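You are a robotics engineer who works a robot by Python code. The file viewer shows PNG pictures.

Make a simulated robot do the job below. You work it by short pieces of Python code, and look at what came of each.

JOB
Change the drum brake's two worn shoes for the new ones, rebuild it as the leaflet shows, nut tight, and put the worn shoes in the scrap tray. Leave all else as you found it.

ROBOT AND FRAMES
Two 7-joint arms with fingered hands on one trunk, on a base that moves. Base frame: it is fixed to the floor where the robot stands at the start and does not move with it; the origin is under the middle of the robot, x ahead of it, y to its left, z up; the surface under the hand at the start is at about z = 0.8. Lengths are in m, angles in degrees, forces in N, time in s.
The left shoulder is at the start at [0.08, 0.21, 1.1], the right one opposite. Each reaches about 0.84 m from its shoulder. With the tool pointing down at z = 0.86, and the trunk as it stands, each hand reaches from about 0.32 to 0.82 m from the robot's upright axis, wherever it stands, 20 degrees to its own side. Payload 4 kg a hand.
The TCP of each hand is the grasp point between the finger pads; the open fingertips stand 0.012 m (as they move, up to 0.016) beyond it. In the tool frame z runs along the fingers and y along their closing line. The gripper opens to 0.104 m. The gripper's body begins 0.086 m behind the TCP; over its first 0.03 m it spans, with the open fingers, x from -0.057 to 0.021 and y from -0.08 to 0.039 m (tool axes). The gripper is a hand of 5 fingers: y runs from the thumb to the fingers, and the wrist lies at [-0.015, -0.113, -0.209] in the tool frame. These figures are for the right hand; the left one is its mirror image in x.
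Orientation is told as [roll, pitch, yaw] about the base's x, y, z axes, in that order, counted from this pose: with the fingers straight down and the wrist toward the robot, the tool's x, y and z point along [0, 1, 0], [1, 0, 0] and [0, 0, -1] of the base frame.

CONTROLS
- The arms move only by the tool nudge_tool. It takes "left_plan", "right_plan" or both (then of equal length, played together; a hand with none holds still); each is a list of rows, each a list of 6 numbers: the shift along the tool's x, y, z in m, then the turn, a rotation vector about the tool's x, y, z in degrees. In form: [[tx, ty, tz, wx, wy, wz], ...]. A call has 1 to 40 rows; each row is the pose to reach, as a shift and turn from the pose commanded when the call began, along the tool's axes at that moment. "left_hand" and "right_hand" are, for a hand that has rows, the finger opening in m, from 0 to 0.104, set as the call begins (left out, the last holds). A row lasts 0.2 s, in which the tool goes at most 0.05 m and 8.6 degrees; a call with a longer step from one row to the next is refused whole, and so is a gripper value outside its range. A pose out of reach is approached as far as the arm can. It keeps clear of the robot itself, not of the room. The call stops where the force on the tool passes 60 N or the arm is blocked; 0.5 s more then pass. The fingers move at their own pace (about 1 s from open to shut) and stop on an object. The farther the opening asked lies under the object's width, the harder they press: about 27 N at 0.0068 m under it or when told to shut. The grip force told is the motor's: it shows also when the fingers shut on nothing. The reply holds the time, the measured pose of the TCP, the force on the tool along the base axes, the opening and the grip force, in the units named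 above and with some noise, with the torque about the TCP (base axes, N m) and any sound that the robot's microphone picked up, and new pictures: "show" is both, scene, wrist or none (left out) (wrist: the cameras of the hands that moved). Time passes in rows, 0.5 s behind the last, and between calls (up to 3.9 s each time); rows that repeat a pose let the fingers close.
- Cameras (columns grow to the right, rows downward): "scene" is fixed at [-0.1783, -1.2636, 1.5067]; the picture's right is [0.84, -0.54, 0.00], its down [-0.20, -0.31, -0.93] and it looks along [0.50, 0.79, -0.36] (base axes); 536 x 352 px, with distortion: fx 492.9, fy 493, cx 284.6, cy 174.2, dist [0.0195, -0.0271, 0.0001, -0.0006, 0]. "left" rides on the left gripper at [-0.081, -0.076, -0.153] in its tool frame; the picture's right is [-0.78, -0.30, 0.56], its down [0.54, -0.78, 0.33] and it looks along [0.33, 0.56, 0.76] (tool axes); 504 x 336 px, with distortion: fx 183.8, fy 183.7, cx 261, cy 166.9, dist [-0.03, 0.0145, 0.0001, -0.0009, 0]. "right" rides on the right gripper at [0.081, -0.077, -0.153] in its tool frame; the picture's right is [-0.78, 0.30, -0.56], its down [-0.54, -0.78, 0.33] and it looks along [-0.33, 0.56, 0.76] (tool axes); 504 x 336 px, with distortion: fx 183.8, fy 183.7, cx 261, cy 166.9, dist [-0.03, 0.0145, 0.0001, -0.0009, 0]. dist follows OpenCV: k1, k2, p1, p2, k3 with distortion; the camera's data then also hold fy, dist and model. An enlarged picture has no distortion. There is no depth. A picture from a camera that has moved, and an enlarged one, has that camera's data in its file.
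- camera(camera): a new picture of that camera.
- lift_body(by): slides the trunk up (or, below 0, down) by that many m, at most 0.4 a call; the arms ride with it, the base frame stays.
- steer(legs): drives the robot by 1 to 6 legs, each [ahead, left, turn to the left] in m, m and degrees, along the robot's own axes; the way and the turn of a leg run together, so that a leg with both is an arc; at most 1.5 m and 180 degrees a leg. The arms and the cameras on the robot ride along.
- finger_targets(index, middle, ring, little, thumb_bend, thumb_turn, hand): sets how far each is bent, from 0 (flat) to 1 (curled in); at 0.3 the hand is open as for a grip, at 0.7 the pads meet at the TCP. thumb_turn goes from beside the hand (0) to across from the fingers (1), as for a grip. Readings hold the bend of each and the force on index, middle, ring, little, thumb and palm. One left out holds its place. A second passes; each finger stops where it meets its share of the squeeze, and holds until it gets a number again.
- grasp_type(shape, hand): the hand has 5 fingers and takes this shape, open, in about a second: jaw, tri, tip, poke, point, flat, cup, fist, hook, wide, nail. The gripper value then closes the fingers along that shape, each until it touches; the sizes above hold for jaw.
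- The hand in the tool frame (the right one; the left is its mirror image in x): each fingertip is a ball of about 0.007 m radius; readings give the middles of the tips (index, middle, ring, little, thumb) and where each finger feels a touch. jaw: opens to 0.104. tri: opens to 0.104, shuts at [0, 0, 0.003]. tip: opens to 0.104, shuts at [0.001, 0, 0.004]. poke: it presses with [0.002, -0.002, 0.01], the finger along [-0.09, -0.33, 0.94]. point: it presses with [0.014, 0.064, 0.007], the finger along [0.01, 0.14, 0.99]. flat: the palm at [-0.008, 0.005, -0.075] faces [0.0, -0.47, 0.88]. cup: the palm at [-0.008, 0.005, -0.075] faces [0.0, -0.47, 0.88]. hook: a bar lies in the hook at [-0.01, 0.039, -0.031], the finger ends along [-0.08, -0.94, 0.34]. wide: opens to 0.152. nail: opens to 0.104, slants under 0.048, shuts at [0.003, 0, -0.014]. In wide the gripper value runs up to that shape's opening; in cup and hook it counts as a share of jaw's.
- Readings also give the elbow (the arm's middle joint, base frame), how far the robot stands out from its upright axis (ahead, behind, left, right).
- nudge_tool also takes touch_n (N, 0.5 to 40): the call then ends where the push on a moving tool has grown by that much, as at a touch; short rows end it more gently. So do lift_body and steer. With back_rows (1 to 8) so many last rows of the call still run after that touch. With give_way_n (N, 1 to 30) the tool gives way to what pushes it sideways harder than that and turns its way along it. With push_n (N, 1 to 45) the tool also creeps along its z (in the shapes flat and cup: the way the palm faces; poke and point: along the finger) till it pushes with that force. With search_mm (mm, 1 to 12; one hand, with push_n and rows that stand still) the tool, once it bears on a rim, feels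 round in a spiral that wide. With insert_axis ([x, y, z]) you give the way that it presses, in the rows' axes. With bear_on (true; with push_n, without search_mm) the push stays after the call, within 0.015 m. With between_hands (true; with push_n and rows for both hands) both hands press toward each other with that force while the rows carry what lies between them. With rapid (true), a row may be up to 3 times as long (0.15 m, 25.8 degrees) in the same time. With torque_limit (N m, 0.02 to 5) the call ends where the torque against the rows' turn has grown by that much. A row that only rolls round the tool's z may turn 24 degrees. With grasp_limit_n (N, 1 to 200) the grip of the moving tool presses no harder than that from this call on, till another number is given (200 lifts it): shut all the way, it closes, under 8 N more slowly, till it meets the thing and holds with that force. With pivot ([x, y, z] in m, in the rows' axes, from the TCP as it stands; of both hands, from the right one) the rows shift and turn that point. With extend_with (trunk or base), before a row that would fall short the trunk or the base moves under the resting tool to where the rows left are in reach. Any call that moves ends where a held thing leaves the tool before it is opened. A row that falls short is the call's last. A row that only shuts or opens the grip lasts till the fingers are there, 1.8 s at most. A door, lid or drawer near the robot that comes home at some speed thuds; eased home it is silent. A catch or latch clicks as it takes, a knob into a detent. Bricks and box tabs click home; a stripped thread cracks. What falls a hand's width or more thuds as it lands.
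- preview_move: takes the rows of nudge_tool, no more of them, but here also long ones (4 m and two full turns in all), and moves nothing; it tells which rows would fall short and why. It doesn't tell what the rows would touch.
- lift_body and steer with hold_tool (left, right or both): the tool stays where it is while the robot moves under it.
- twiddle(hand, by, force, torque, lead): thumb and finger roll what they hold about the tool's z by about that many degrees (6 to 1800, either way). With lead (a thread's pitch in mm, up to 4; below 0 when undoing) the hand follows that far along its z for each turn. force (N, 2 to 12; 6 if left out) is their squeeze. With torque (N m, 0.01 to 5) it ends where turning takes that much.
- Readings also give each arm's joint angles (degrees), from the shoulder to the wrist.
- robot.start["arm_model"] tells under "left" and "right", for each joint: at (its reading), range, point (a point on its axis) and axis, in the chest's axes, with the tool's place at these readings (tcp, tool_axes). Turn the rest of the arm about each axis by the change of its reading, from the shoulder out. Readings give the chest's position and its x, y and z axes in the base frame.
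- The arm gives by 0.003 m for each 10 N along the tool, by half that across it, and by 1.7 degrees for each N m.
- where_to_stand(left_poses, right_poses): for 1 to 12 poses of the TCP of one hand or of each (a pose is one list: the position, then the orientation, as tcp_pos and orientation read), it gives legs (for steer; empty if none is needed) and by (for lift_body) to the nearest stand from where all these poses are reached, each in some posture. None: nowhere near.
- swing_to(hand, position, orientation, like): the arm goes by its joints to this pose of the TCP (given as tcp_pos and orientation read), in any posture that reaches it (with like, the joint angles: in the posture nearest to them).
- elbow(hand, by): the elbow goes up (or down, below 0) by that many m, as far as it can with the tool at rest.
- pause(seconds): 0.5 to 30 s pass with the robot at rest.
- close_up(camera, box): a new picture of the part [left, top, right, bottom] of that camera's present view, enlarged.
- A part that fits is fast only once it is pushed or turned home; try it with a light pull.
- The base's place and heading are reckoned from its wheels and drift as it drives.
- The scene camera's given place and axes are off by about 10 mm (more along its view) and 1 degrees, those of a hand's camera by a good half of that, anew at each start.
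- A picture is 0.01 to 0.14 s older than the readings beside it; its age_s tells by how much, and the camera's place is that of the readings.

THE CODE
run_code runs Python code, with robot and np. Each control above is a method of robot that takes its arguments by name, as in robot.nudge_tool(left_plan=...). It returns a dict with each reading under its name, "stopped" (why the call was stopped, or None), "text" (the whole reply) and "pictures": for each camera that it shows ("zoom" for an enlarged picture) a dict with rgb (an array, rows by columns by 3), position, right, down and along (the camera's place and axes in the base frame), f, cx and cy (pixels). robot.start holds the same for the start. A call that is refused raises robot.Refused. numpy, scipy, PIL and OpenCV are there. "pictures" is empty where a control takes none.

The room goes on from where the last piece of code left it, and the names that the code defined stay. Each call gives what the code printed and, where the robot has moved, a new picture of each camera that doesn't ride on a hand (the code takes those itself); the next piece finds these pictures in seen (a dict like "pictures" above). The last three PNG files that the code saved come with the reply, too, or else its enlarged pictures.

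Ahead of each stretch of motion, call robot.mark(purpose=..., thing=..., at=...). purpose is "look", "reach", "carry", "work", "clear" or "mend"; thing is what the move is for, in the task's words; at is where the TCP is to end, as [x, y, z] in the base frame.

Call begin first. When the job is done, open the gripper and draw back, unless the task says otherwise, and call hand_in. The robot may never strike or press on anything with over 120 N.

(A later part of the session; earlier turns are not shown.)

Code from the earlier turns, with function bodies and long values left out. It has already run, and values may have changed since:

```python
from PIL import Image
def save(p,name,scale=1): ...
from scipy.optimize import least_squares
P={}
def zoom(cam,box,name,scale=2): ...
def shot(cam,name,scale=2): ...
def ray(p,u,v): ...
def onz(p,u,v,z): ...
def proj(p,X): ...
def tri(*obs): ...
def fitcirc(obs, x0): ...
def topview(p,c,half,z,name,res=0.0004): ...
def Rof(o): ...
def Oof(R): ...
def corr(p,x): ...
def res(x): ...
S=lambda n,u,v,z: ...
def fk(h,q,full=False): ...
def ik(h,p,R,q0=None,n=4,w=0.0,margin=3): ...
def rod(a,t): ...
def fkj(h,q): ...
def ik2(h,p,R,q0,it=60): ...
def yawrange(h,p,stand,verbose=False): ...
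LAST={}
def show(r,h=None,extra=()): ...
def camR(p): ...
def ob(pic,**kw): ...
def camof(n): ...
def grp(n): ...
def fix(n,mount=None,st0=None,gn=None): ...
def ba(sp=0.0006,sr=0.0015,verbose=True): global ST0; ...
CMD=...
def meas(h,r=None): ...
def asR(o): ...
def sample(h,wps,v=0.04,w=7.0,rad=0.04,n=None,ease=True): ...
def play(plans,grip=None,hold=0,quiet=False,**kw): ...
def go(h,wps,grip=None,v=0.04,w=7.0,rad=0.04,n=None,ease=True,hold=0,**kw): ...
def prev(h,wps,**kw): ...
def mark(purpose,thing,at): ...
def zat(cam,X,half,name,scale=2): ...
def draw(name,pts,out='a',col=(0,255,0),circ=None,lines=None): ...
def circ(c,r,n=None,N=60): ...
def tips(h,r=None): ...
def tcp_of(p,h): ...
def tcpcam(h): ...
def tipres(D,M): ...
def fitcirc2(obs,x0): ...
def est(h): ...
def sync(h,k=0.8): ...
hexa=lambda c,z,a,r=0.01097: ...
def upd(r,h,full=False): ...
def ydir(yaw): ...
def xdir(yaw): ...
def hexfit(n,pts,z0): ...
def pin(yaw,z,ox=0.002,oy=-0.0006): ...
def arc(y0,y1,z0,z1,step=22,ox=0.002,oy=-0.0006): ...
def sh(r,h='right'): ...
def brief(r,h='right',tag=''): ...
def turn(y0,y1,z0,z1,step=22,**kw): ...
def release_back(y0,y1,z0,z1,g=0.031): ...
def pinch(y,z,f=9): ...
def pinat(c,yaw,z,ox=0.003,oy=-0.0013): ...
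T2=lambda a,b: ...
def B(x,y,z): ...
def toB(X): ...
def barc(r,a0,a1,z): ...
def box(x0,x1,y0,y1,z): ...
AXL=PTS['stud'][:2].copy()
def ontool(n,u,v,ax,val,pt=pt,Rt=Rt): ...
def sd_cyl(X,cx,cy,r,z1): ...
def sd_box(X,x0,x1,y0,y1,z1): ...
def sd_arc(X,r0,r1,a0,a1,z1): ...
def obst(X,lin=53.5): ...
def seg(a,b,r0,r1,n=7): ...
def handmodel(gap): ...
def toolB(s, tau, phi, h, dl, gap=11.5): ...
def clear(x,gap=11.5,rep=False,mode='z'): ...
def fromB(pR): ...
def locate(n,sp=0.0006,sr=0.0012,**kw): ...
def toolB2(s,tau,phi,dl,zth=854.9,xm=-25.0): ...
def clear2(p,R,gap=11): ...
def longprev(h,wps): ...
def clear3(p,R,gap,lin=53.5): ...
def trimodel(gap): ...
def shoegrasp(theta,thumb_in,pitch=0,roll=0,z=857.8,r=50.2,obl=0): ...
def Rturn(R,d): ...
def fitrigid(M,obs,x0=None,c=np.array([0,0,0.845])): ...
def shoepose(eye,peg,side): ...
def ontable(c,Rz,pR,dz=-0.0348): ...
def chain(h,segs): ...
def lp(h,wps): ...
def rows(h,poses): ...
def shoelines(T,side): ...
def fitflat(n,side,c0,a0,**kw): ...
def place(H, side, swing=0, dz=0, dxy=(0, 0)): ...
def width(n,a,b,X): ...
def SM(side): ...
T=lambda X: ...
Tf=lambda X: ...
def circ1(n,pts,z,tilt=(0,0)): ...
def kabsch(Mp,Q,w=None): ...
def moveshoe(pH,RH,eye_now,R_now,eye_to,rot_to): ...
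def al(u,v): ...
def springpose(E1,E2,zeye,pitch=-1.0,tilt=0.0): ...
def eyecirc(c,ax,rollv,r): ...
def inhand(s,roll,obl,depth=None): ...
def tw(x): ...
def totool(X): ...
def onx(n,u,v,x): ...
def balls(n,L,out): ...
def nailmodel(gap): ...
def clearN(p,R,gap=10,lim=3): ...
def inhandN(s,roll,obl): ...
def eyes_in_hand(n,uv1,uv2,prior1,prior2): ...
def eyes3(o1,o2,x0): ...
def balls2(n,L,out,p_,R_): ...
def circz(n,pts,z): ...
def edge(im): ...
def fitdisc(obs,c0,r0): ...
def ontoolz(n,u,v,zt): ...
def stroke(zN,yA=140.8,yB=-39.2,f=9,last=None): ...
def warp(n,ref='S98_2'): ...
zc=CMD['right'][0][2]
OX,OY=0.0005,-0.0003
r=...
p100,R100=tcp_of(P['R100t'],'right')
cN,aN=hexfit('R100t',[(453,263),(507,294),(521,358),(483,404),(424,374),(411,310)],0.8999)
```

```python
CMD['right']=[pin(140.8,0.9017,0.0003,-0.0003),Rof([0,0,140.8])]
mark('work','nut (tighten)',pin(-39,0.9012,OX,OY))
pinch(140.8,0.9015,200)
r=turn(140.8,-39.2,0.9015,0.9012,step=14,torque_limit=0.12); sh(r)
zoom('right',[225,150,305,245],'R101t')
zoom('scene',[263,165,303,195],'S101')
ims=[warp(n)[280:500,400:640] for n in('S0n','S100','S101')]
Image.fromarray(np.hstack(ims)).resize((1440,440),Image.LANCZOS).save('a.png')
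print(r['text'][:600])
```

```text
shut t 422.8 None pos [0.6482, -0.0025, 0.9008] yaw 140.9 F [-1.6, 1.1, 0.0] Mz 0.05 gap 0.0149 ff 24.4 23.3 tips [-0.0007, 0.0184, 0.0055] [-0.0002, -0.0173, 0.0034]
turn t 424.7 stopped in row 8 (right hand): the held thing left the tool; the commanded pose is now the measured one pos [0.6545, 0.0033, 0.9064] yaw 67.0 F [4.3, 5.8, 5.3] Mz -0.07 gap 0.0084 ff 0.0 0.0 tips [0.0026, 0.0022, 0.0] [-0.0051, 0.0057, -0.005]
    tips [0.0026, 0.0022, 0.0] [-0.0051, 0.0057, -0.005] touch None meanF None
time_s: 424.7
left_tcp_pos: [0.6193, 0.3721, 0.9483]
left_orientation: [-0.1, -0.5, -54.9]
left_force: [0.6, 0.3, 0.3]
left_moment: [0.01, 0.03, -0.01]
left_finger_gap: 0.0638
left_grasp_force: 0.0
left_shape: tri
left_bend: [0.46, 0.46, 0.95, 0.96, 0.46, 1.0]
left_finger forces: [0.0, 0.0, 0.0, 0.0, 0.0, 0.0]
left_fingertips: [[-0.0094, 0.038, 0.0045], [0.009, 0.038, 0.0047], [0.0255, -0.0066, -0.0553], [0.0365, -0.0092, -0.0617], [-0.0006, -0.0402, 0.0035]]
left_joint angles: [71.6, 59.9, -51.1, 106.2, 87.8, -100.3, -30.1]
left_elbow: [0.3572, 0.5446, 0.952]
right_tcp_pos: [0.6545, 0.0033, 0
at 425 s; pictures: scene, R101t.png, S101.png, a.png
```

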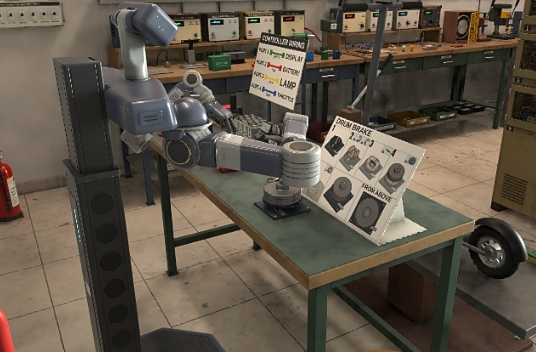

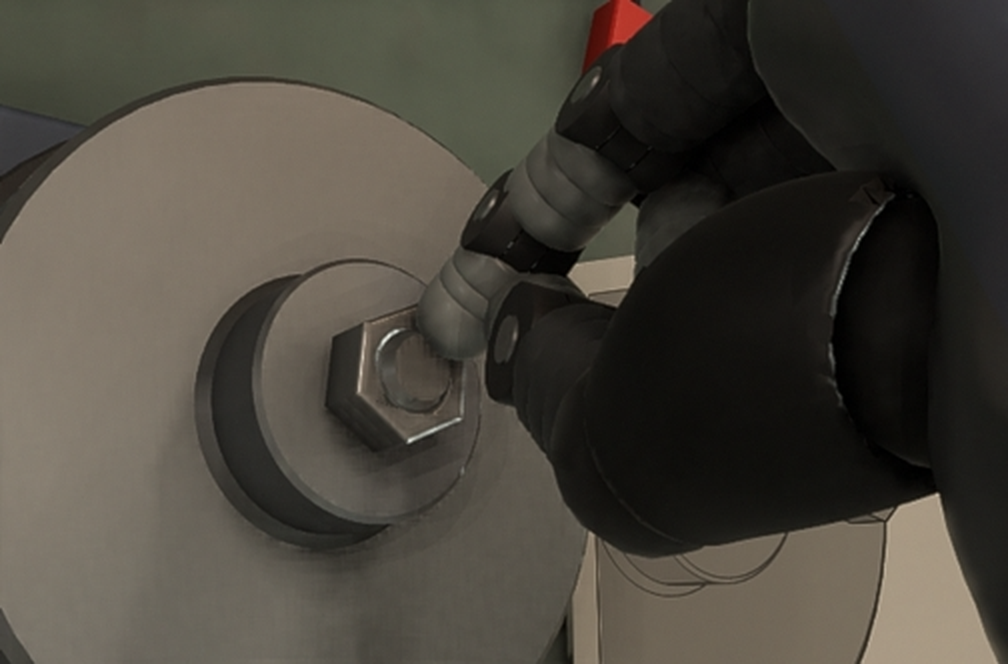

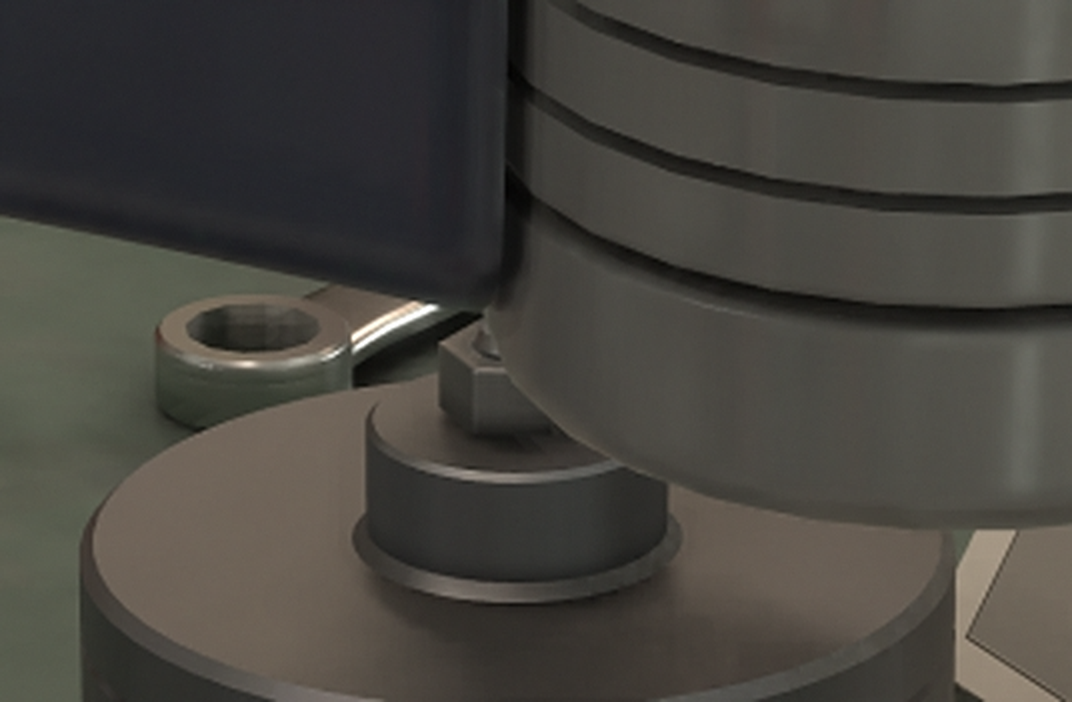

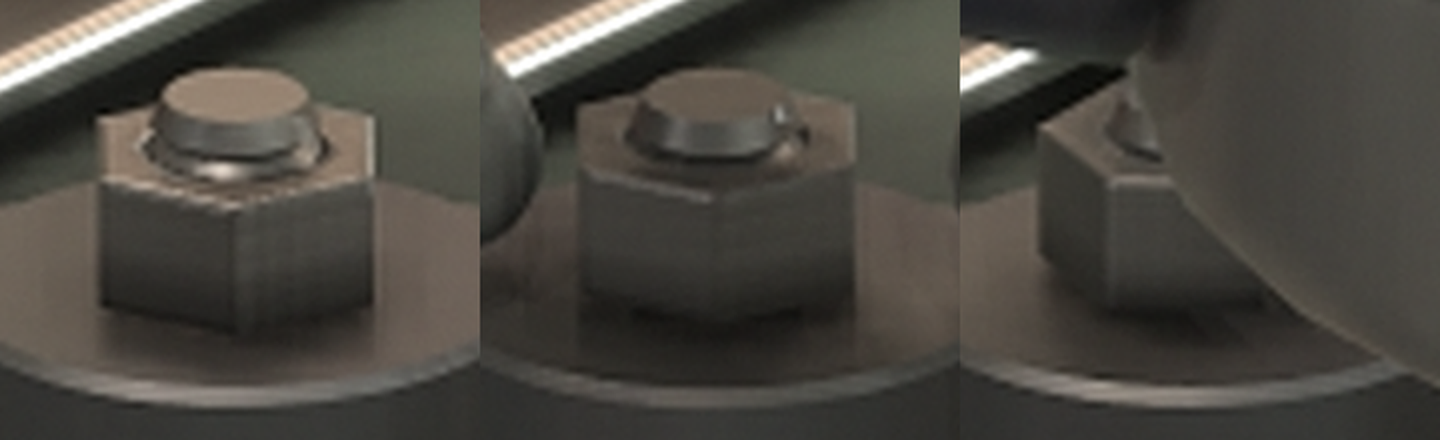

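```python
print({k:v for k,v in r.items() if k.startswith('right') or k in('heard','stopped')})
p101,R101=tcp_of(P['R101t'],'right'); print(p101,Oof(R101))
def hexfit2(n,pts,z):
    q=np.array([onz(fix(n),u,v,z) for u,v in pts])[:,:2]; m=len(q)
    best=None
    for sg in(1,-1):
        f=lambda x:(x[:2]+x[2]*np.c_[np.cos(x[3]+sg*np.arange(m)*np.pi/3),np.sin(x[3]+sg*np.arange(m)*np.pi/3)]-q).ravel()*1000
        c=q.mean(0); s=least_squares(f,np.r_[AXL,0.011,np.arctan2(*(q[0]-AXL)[::-1])],x_scale=[.001,.001,.001,.1])
        if best is None or s.cost<best.cost: best=s
    a=(np.degrees(best.x[3])+30)%60-30; print(n,'centre',best.x[:2].round(4),'r',best.x[2].round(5),'corner',round(a,1),best.fun.round(1)); return best.x[:2],a
cN,aN=hexfit2('R101t',[(363,322),(356,393),(406,445),(464,420)],0.8997)
zat('left',B(0,0,0.893),16,'L101')
```

```text
{'stopped': 'stopped in row 8 (right hand): the held thing left the tool; the commanded pose is now the measured one', 'right_tcp_pos': [0.6545, 0.0033, 0.9064], 'right_orientation': [-0.1, -1.3, 67.0], 'right_force': [4.3, 5.8, 5.3], 'right_moment': [0.06, 0.01, -0.07], 'right_finger_gap': 0.0084, 'right_grasp_force': 27.2, 'right_shape': 'tip', 'right_bend': [0.72, 1.0, 1.0, 1.0, 0.71, 1.0], 'right_finger forces': [0.0, 0.0, 0.1, 0.0, 0.0, 0.1], 'right_fingertips': [[0.0026, 0.0022, 0.0], [-0.0077, -0.0026, -0.0588], [-0.025, -0.0043, -0.0652], [-0.0369, -0.0047, -0.0696], [-0.0051, 0.0057, -0.005]], 'right_joint angles': [51.2, 88.4, -88.9, 105.5, 98.4, -54.0, -16.1], 'right_elbow': [0.4589, -0.3677, 1.1071], "right joints allow a turn about the tool's z of": [170.0, -160.0]}
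[0.6539 0.0025 0.9071] [-0.1481 -1.4356 67.0269]
R101t centre [ 0.6475 -0.0028] r 0.01109 corner 22.6 [ 0.1  0.1 -0.1 -0.1  0.2  0.1 -0.1 -0.1]
at 425 s; pictures: L101.png
```

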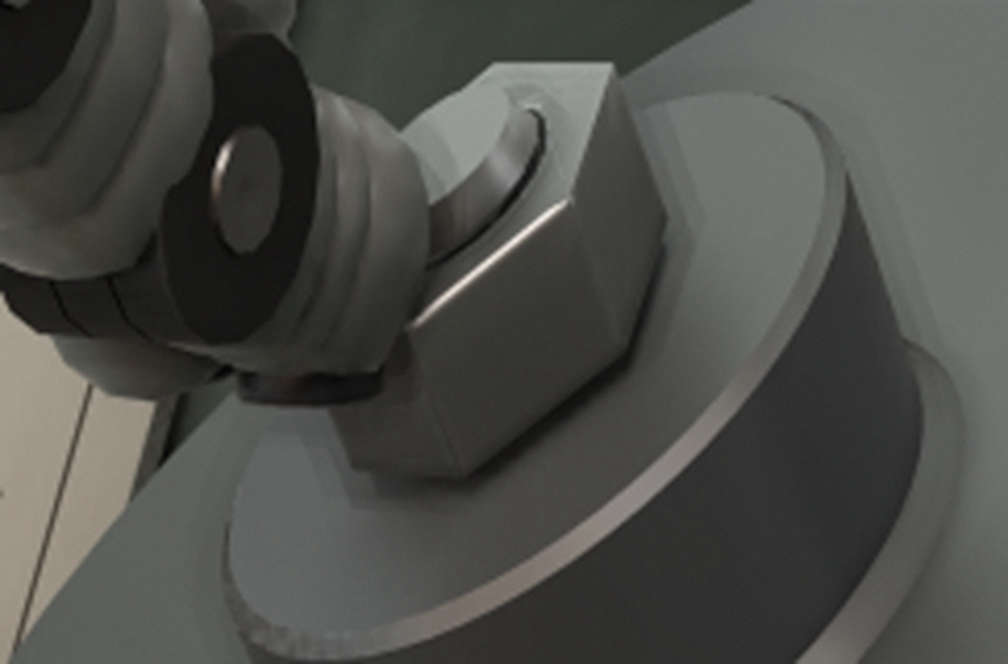

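```python
def nutfit(n,stud,tops,bots,a0):
    # stud: pixel of the stud's top centre; tops/bots: {corner index: pixel}
    cam=fix(n); off=np.array(stud)-proj(cam,np.r_[AXL,0.9022])[0]
    C=lambda k,a,z:np.r_[AXL+0.01097*np.array([np.cos(a+k*np.pi/3),np.sin(a+k*np.pi/3)]),z]
    def f(x): return np.concatenate([proj(cam,C(k,x[0],x[1]+0.010))[0]+off-uv for k,uv in tops.items()]+[proj(cam,C(k,x[0],x[1]))[0]+off-uv for k,uv in bots.items()])
    s=least_squares(f,[np.radians(a0),0.89],x_scale=[0.1,0.001]); print(n,'angle',np.degrees(s.x[0]).round(1),'underside z',s.x[1].round(5),s.fun.round(0),off.round(0))
for n in('L100','L101'):
    print(n,[proj(fix(n),np.r_[AXL+0.011*np.array([np.cos(a),np.sin(a)]),0.9])[0].round(0) for a in np.radians([-3,57,117,177,22,82,142,202,262])],proj(fix(n),np.r_[AXL,0.9022]).round(0),proj(fix(n),np.r_[AXL,0.889]).round(0))
draw('L100',[],'a',lines=[circ(np.r_[AXL,0.889],0.0198),circ(np.r_[AXL,0.9022],0.0049)])
draw('L101',[],'b',lines=[circ(np.r_[AXL,0.889],0.0198),circ(np.r_[AXL,0.9022],0.0049)])
```

```text
L100 [array([299., 300.]), array([349., 372.]), array([514., 290.]), array([627., 134.]), array([299., 347.]), array([412., 356.]), array([577., 225.]), array([625.,  87.]), array([508.,  84.])] [[446. 183.]] [[527. 391.]]
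L101 [array([301., 303.]), array([351., 374.]), array([515., 293.]), array([628., 138.]), array([301., 349.]), array([414., 358.]), array([578., 228.]), array([626.,  91.]), array([508.,  87.])] [[448. 187.]] [[528. 392.]]
at 425 s; pictures: a.png, b.png
```

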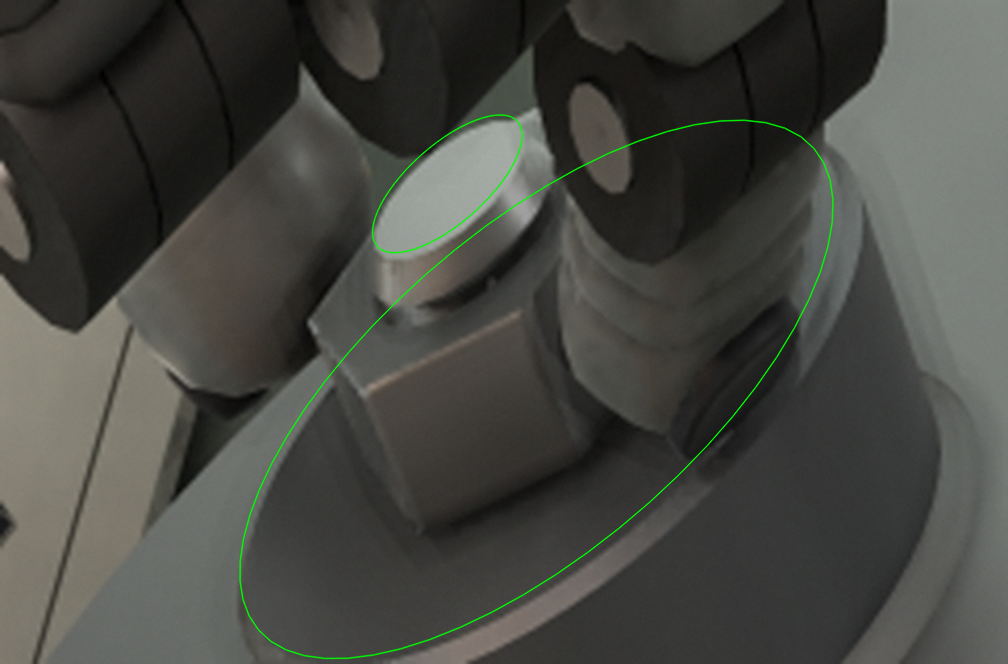

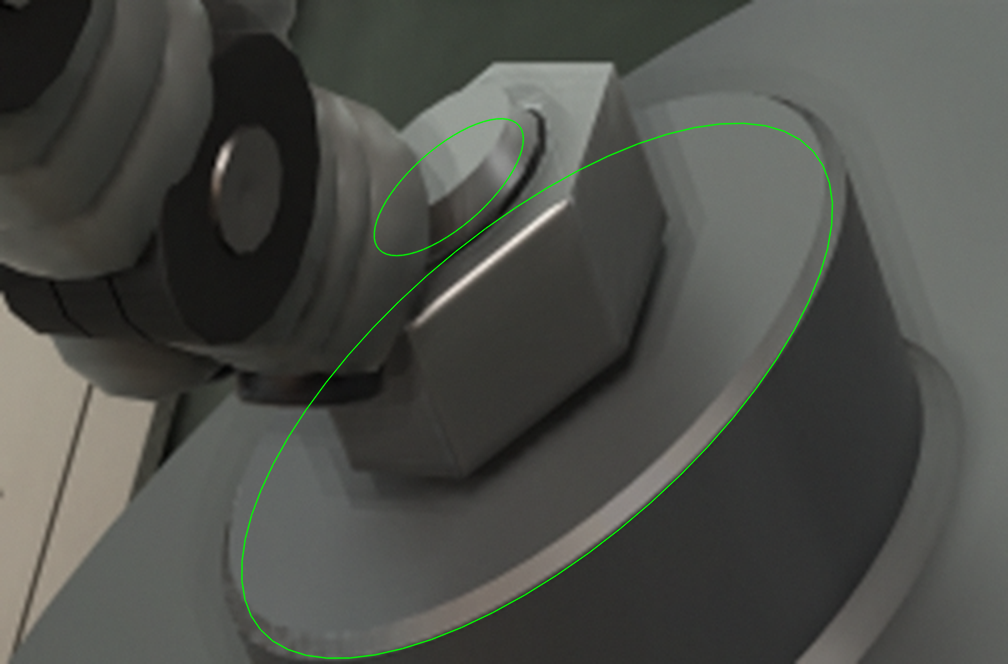

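```python
nutfit('L100',(450,190),{0:(309,321),1:(367,391),2:(520,311)},{1:(423,533),2:(585,455)},-3)
nutfit('L101',(435,155),{1:(412,325),2:(570,199),3:(613,64),4:(493,64)},{1:(466,477),2:(630,352),3:(666,218)},22)
zat('left',B(0,0,0.893),16,'L101b')
zoom('scene',[263,165,303,195],'S101b')
```

```text
L100 angle -1.7 underside z 0.88935 [-2. -1. -7. -3.  5. -7. -0.  7.  0.  6.] [4. 7.]
L101 angle 23.9 underside z 0.88976 [-4.  2.  1. -4. -0. -3. -1. -2.  3.  3. -0.  1.  4.  3.] [-13. -32.]
at 425 s; pictures: L101b.png, S101b.png
```

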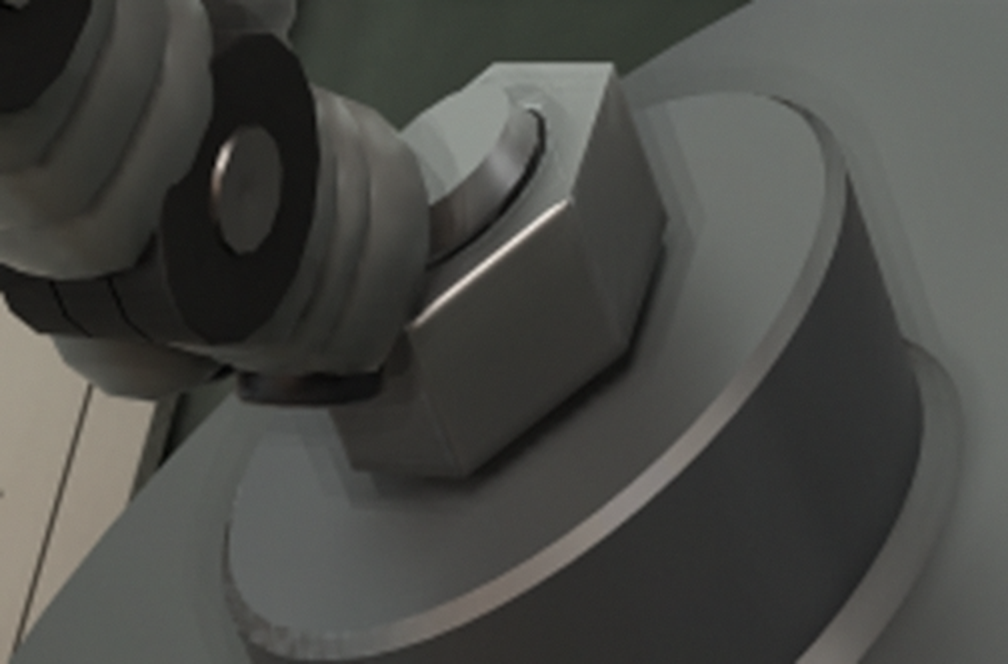

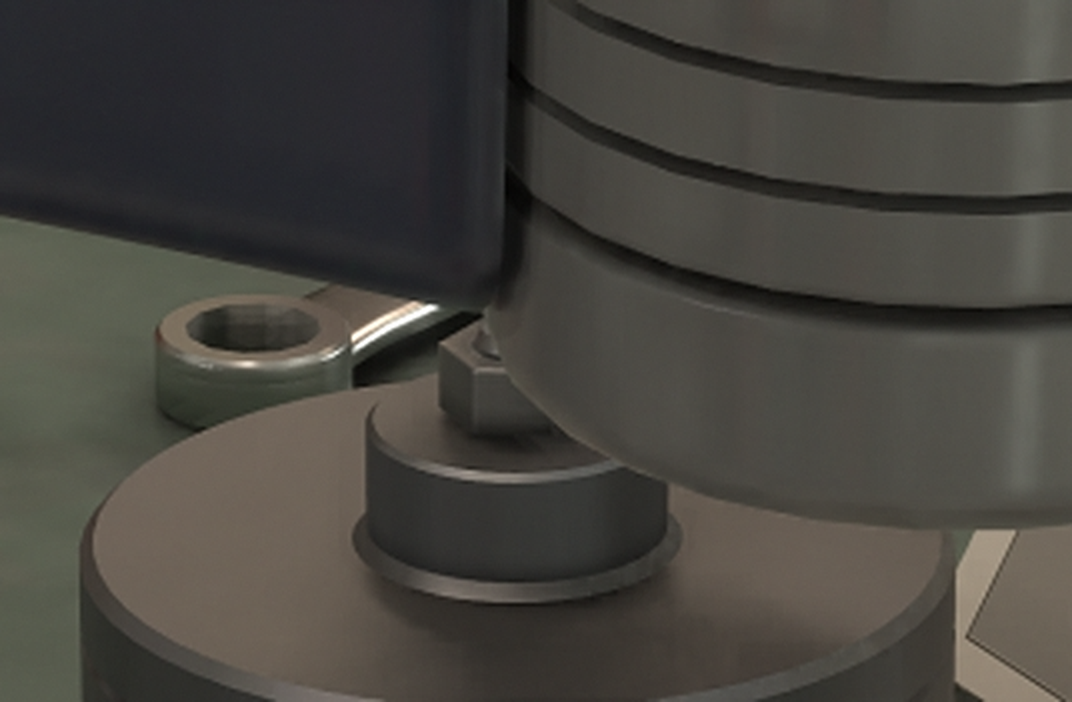

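```python
CMD['right']=[p101.copy(),R101.copy()]
OX,OY=0.0027,-0.0008
yA=112.0
mark('mend','nut (grip again)',pin(yA,0.885,OX,OY))
r=play({'right':sample('right',[(p101+[0,0,0.008],Rturn(R101,5)),(pin(yA,0.917,OX,OY),Rof([0,0,yA]))],v=0.02,w=8,rad=0.005)},quiet=True); brief(r,tag='up')
r=robot.grasp_type(shape='nail',hand='right'); LAST.update({k:v for k,v in r.items() if k not in('pictures','text')})
r=play({'right':[(pin(yA,z,OX,OY),Rof([0,0,yA])) for z in(0.916,0.914,0.911,0.906,0.898,0.890,0.886,0.885)]},{'right':0.031},quiet=True); brief(r,tag='down'); sh(r)
zoom('right',[232,150,300,230],'R102t')
zoom('scene',[263,165,303,195],'S102')
zat('left',B(0,0,0.893),16,'L102')
```

```text
up t 427.0 None pos [0.6495, -0.0045, 0.9125] yaw 112.5 F [-0.1, -0.5, 0.9] Mz 0.01 gap 0.0 ff 0.0 0.0 tips [0.0054, -0.0129, -0.0039] [-0.0061, 0.0091, -0.0024]
down t 430.2 None pos [0.6504, -0.0048, 0.8824] yaw 112.6 F [0.0, -0.8, 3.8] Mz 0.03 gap 0.0311 ff 3.9 0.0 tips [0.0025, 0.0216, -0.0145] [0.0018, -0.0228, -0.0153]
    tips [0.0025, 0.0216, -0.0145] [0.0018, -0.0228, -0.0153] touch [[0.0062, 0.0177, -0.0075], None, None, None, None] meanF None
at 430 s; pictures: scene, R102t.png, S102.png, L102.png
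```

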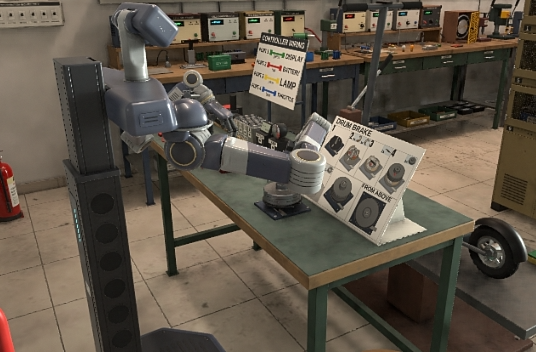

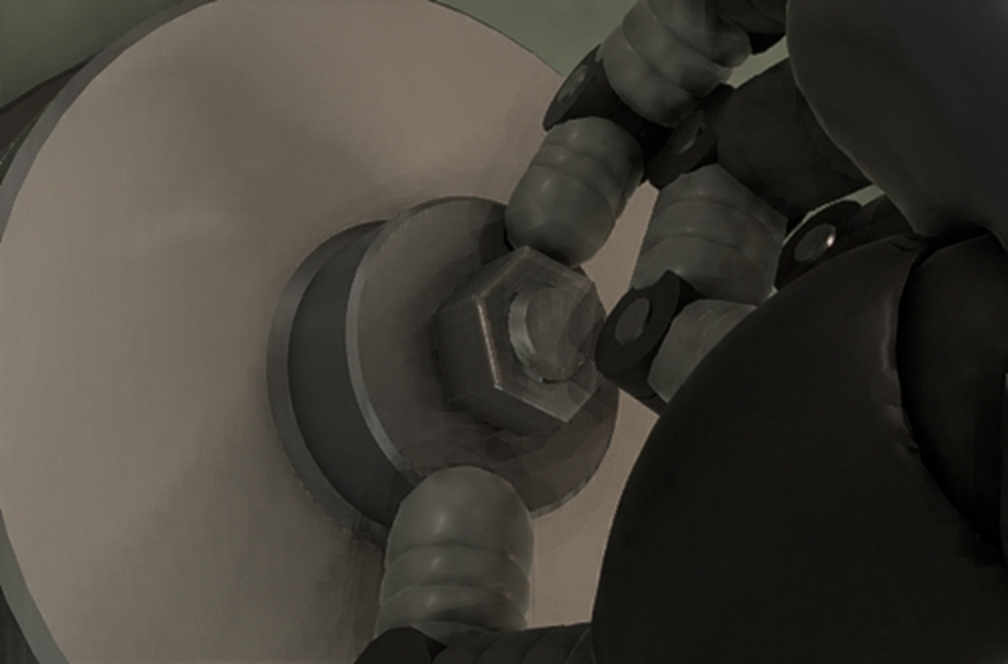

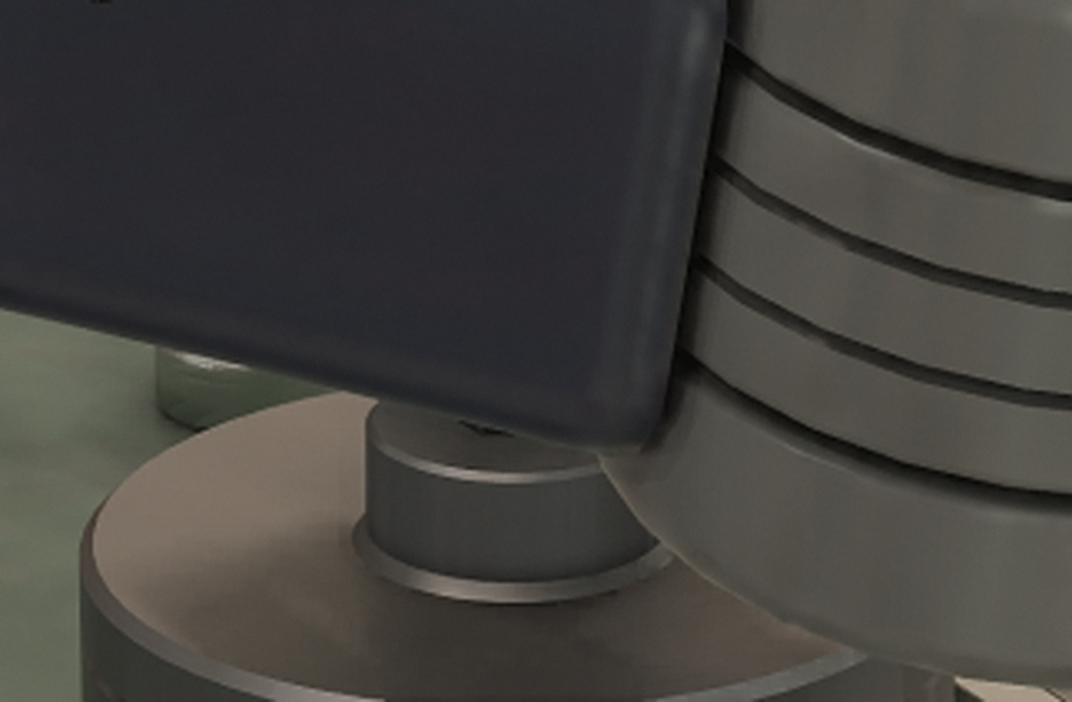

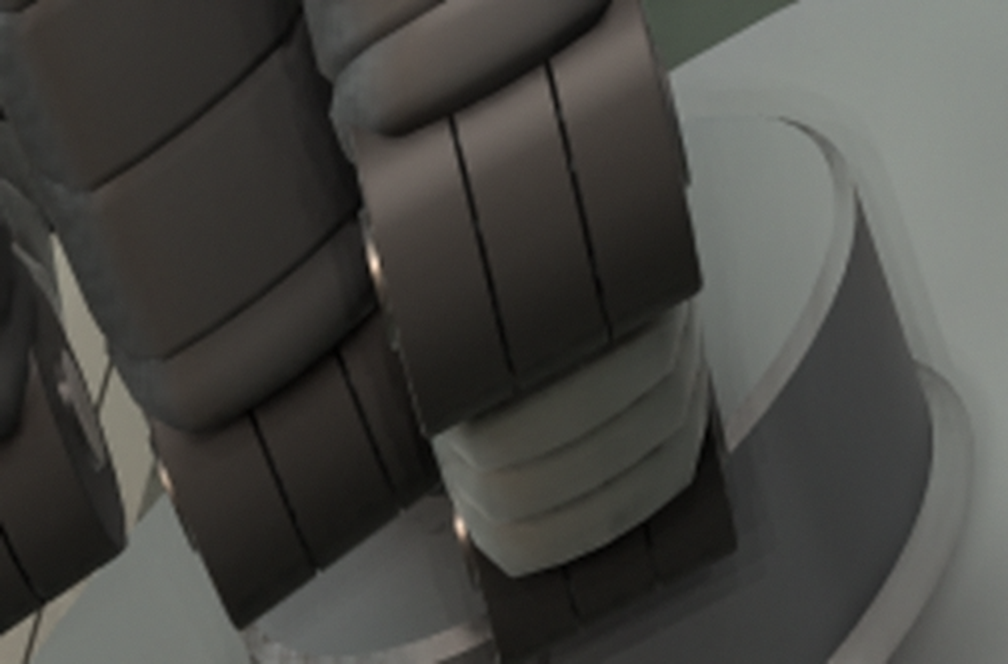

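```python
p102,R102=tcp_of(P['R102t'],'right'); print(p102,Oof(R102))
cN,aN=hexfit2('R102t',[(524,246),(476,297),(497,385),(566,423)],0.9000)
print('nut in tool',R102.T@(np.r_[cN,0.9]-p102)*1000)
hb=[(360,330),(362,290),(385,240),(425,210),(470,200),(370,395),(400,455),(590,480),(615,425)]
circz('R102t',hb,0.889)
```

```text
[ 0.6502 -0.0056  0.8816] [  0.4412   0.4813 112.4742]
R102t centre [ 0.6479 -0.003 ] r 0.01062 corner 28.9 [ 0.3  0.1 -0.1 -0.1 -0.1 -0.3 -0.1  0.3]
nut in tool [  1.2759   3.1301 -18.3757]
R102t 0.889 [ 0.648  -0.0024  0.02  ] max res mm 0.27
at 430 s; pictures: none, as the robot has not moved
```

```python
CMD['right']=[np.array([0.6507,-0.0057,0.8812]),R102.copy()]
yA=117.5
mark('work','nut (screw down)',pin(-38,0.8843,OX,OY))
r=play({'right':[(0.5*(CMD['right'][0]+pin(yA,0.886,OX,OY)),Rof([0.2,0.2,115])),(pin(yA,0.8845,OX,OY),Rof([0,0,yA]))]},quiet=True); brief(r,tag='centre')
pinch(yA,0.8845,9)
r=turn(yA,-38,0.8845,0.8843,step=18,torque_limit=0.10); sh(r)
zoom('right',[232,150,300,230],'R103t')
zoom('scene',[263,165,303,195],'S103')
ims=[warp(n)[280:500,400:640] for n in('S0n','S100','S103')]
Image.fromarray(np.hstack(ims)).resize((1440,440),Image.LANCZOS).save('a.png')
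```

```text
centre t 431.1 None pos [0.6506, 0.0016, 0.8849] yaw 117.3 F [-0.8, 0.0, -0.4] Mz 0.01 gap 0.0328 ff 0.0 0.1 tips [0.0015, 0.0236, -0.0141] [0.0013, -0.0243, -0.0149]
shut t 432.6 None pos [0.651, 0.0017, 0.885] yaw 117.3 F [0.0, 0.2, -0.2] Mz 0.04 gap 0.0143 ff 8.9 9.0 tips [0.0037, 0.0141, -0.0132] [0.0036, -0.016, -0.0148]
turn t 435.1 None pos [0.6463, -0.0055, 0.8844] yaw -38.1 F [-0.1, -1.3, 0.6] Mz 0.01 gap 0.0139 ff 9.7 8.9 tips [0.0034, 0.0138, -0.0131] [0.0022, -0.0161, -0.0142]
    tips [0.0034, 0.0138, -0.0131] [0.0022, -0.0161, -0.0142] touch [[0.0004, 0.009, -0.0099], None, None, None, [0.0006, -0.0101, -0.0114]] meanF None
at 435 s; pictures: scene, R103t.png, S103.png, a.png
```

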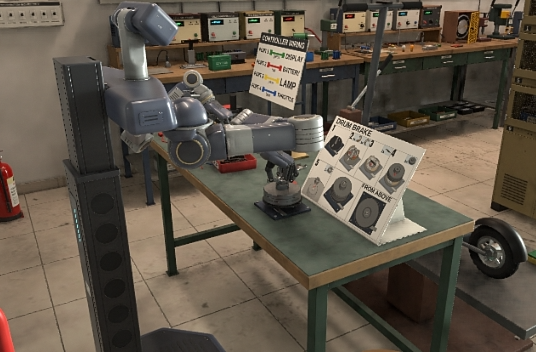

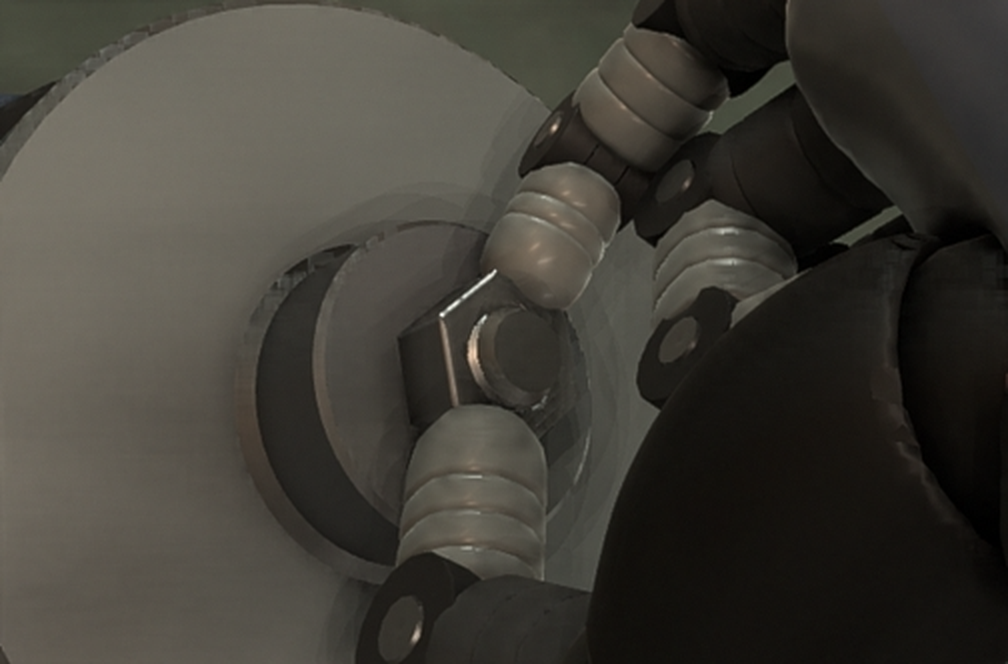

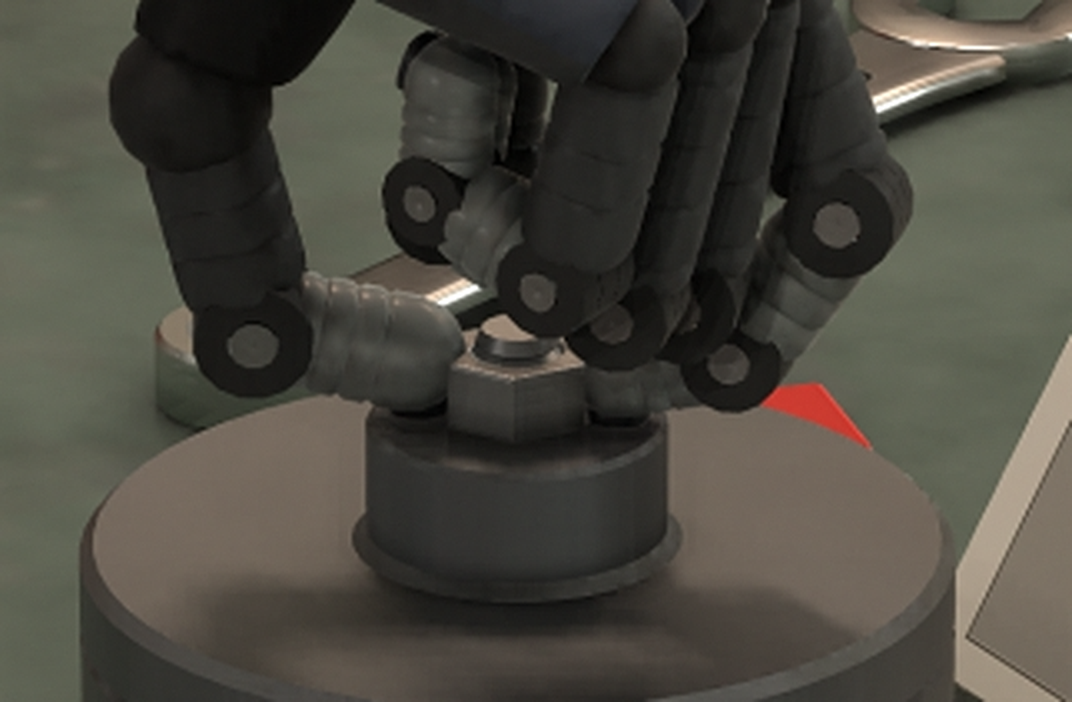

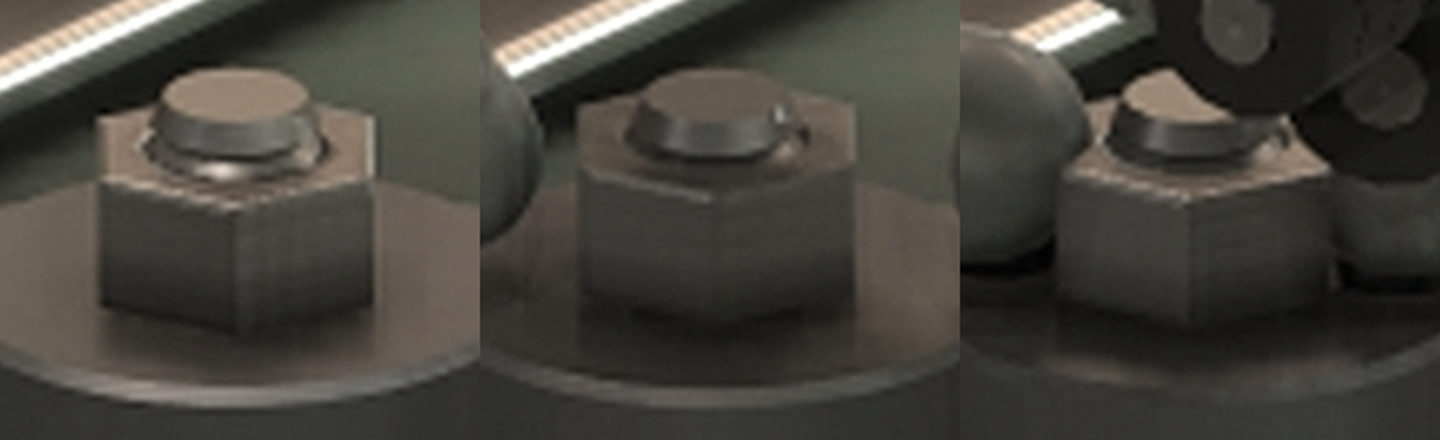

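```python
yA=142.0
release_back(-38,yA,0.8843,0.8845)
pinch(yA,0.8845,11)
ps=arc(yA,62,0.8845,0.8843,16,OX,OY)[:-1]+[(pin(y,0.8843,OX,OY),Rof([0,0,y])) for y in np.arange(62,-39,-6.0)]
r=play({'right':ps},quiet=True,torque_limit=0.10); brief(r,tag='turn'); sh(r); print(r.get('heard'))
zoom('right',[232,150,300,230],'R104t')
zoom('scene',[263,165,303,195],'S104')
ims=[warp(n)[280:500,400:640] for n in('S0n','S103','S104')]
Image.fromarray(np.hstack(ims)).resize((1440,440),Image.LANCZOS).save('a.png')
```

```text
back t 438.9 None pos [0.6491, 0.0012, 0.8859] yaw 142.0 F [-0.1, -0.8, -0.5] Mz -0.02 gap 0.0312 ff 0.1 0.0 tips [0.0027, 0.0229, -0.012] [0.0021, -0.0238, -0.0148]
shut t 440.8 None pos [0.6505, 0.0018, 0.8849] yaw 141.9 F [1.4, 1.3, -0.6] Mz 0.01 gap 0.0133 ff 11.8 11.6 tips [0.0041, 0.0143, -0.0132] [0.0031, -0.0159, -0.0146]
turn t 445.3 stopped in row 20 (right hand): the torque grew by the amount asked; the commanded pose is now the measured one pos [0.6489, -0.0067, 0.8834] yaw -13.9 F [-1.9, -1.1, 0.8] Mz 0.1 gap 0.0129 ff 11.6 13.2 tips [0.0041, 0.0143, -0.0132] [0.0023, -0.0163, -0.0149]
    tips [0.0041, 0.0143, -0.0132] [0.0023, -0.0163, -0.0149] touch [[0.0009, 0.0089, -0.0075], None, None, None, [0.0046, -0.0111, -0.012]] meanF None
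None
at 445 s; pictures: scene, R104t.png, S104.png, a.png
```

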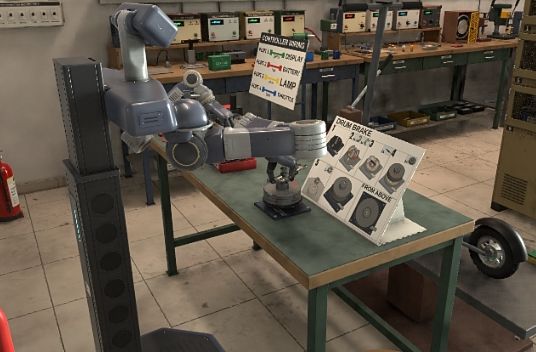

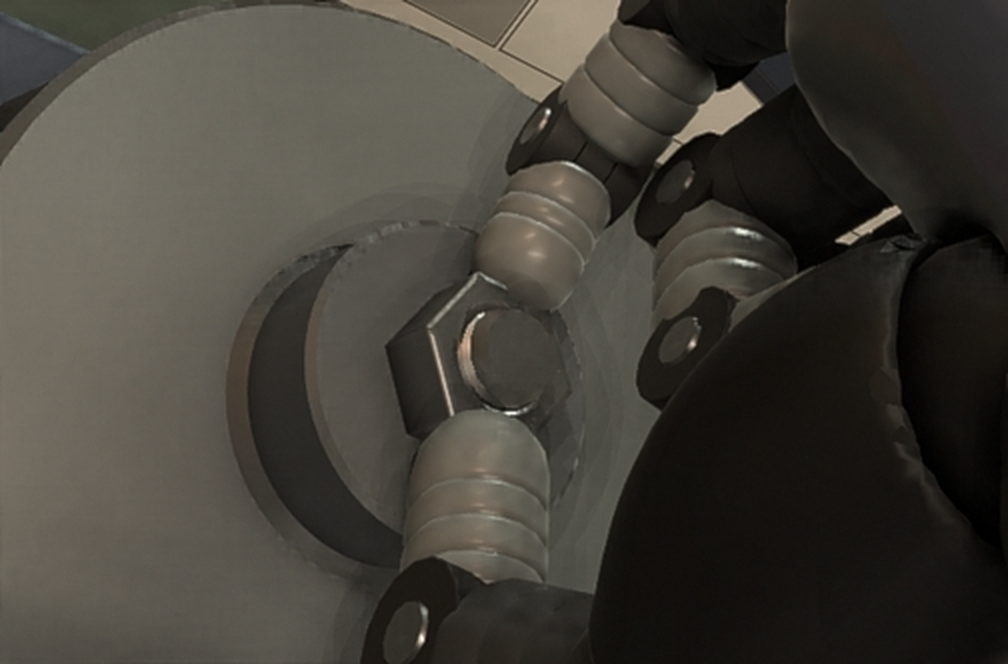

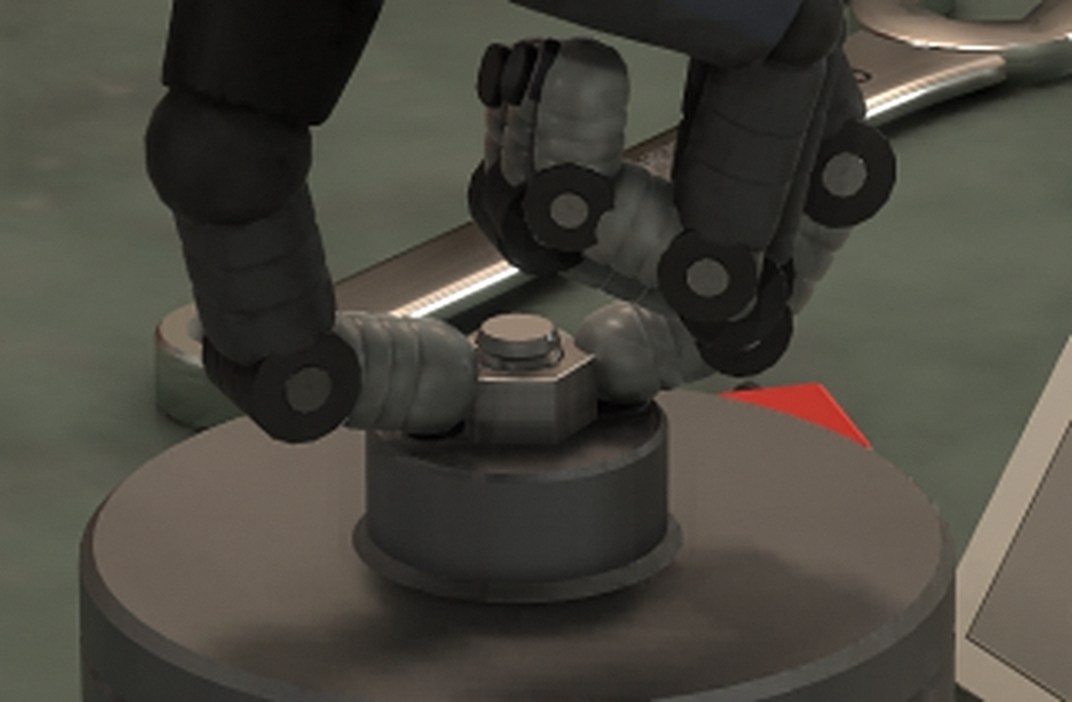

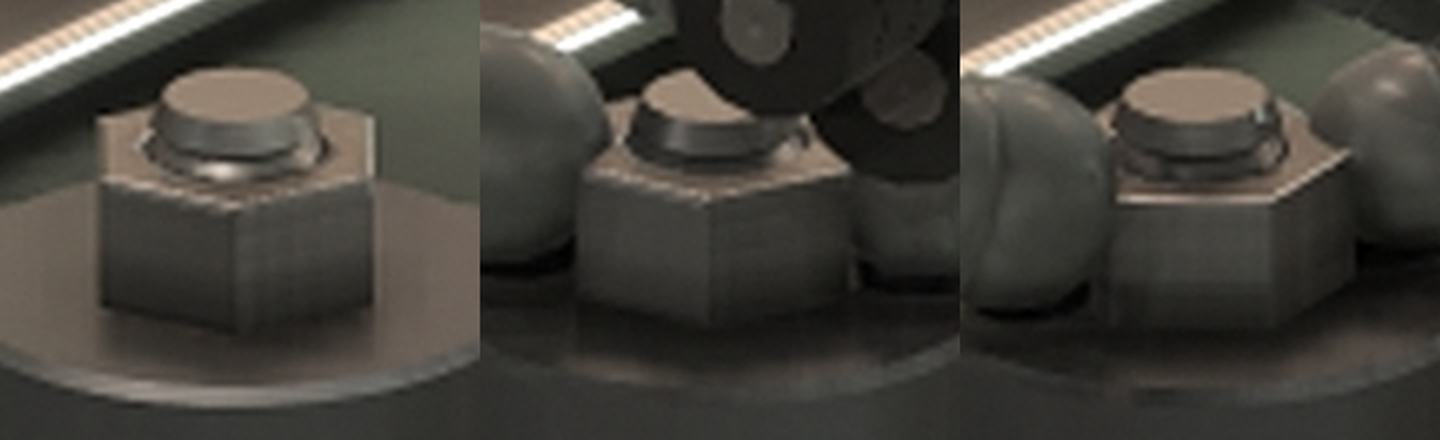

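```python
def nutang(n,x):  # azimuth (mod 60) of a near corner seen at picture column x
    return ((236.7+np.degrees(np.arcsin((x-517)/79.3)))+30)%60-30
pc,Rc=CMD['right']; print(pc,Oof(Rc))
yc=-13.9
CMD['right']=[pin(yc,0.8842,OX,OY)+[0.0002,0.0001,0],Rof([0,0,yc])]
mark('work','nut (tighten)',pin(-40,0.884,OX,OY))
ps=[(pin(yc,0.8840,OX,OY),Rof([0,0,yc]))]*2+[(pin(y,0.8839,OX,OY),Rof([0,0,y])) for y in(-16,-19,-22,-25,-27)]
r=play({'right':ps},{'right':0.0},quiet=True,grasp_limit_n=20,torque_limit=0.35); brief(r,tag='turn'); sh(r); print(r.get('heard'),r['right_moment'],r['right_grasp_force'])
zoom('right',[232,150,300,230],'R105t')
zoom('scene',[263,165,303,195],'S105')
ims=[warp(n)[280:500,400:640] for n in('S0n','S104','S105')]
Image.fromarray(np.hstack(ims)).resize((1440,440),Image.LANCZOS).save('a.png')
```

```text
[ 0.6489 -0.0067  0.8834] [  0.2  -0.5 -13.9]
turn t 447.0 None pos [0.6475, -0.0057, 0.8843] yaw -26.5 F [1.3, -1.8, 1.7] Mz 0.24 gap 0.0129 ff 21.8 21.3 tips [0.003, 0.0145, -0.0138] [0.001, -0.0158, -0.0152]
    tips [0.003, 0.0145, -0.0138] [0.001, -0.0158, -0.0152] touch [[0.0007, 0.0091, -0.0081], None, None, None, [0.0052, -0.0112, -0.0086]] meanF None
None [0.01, 0.04, 0.24] 20.0
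at 447 s; pictures: scene, R105t.png, S105.png, a.png
```

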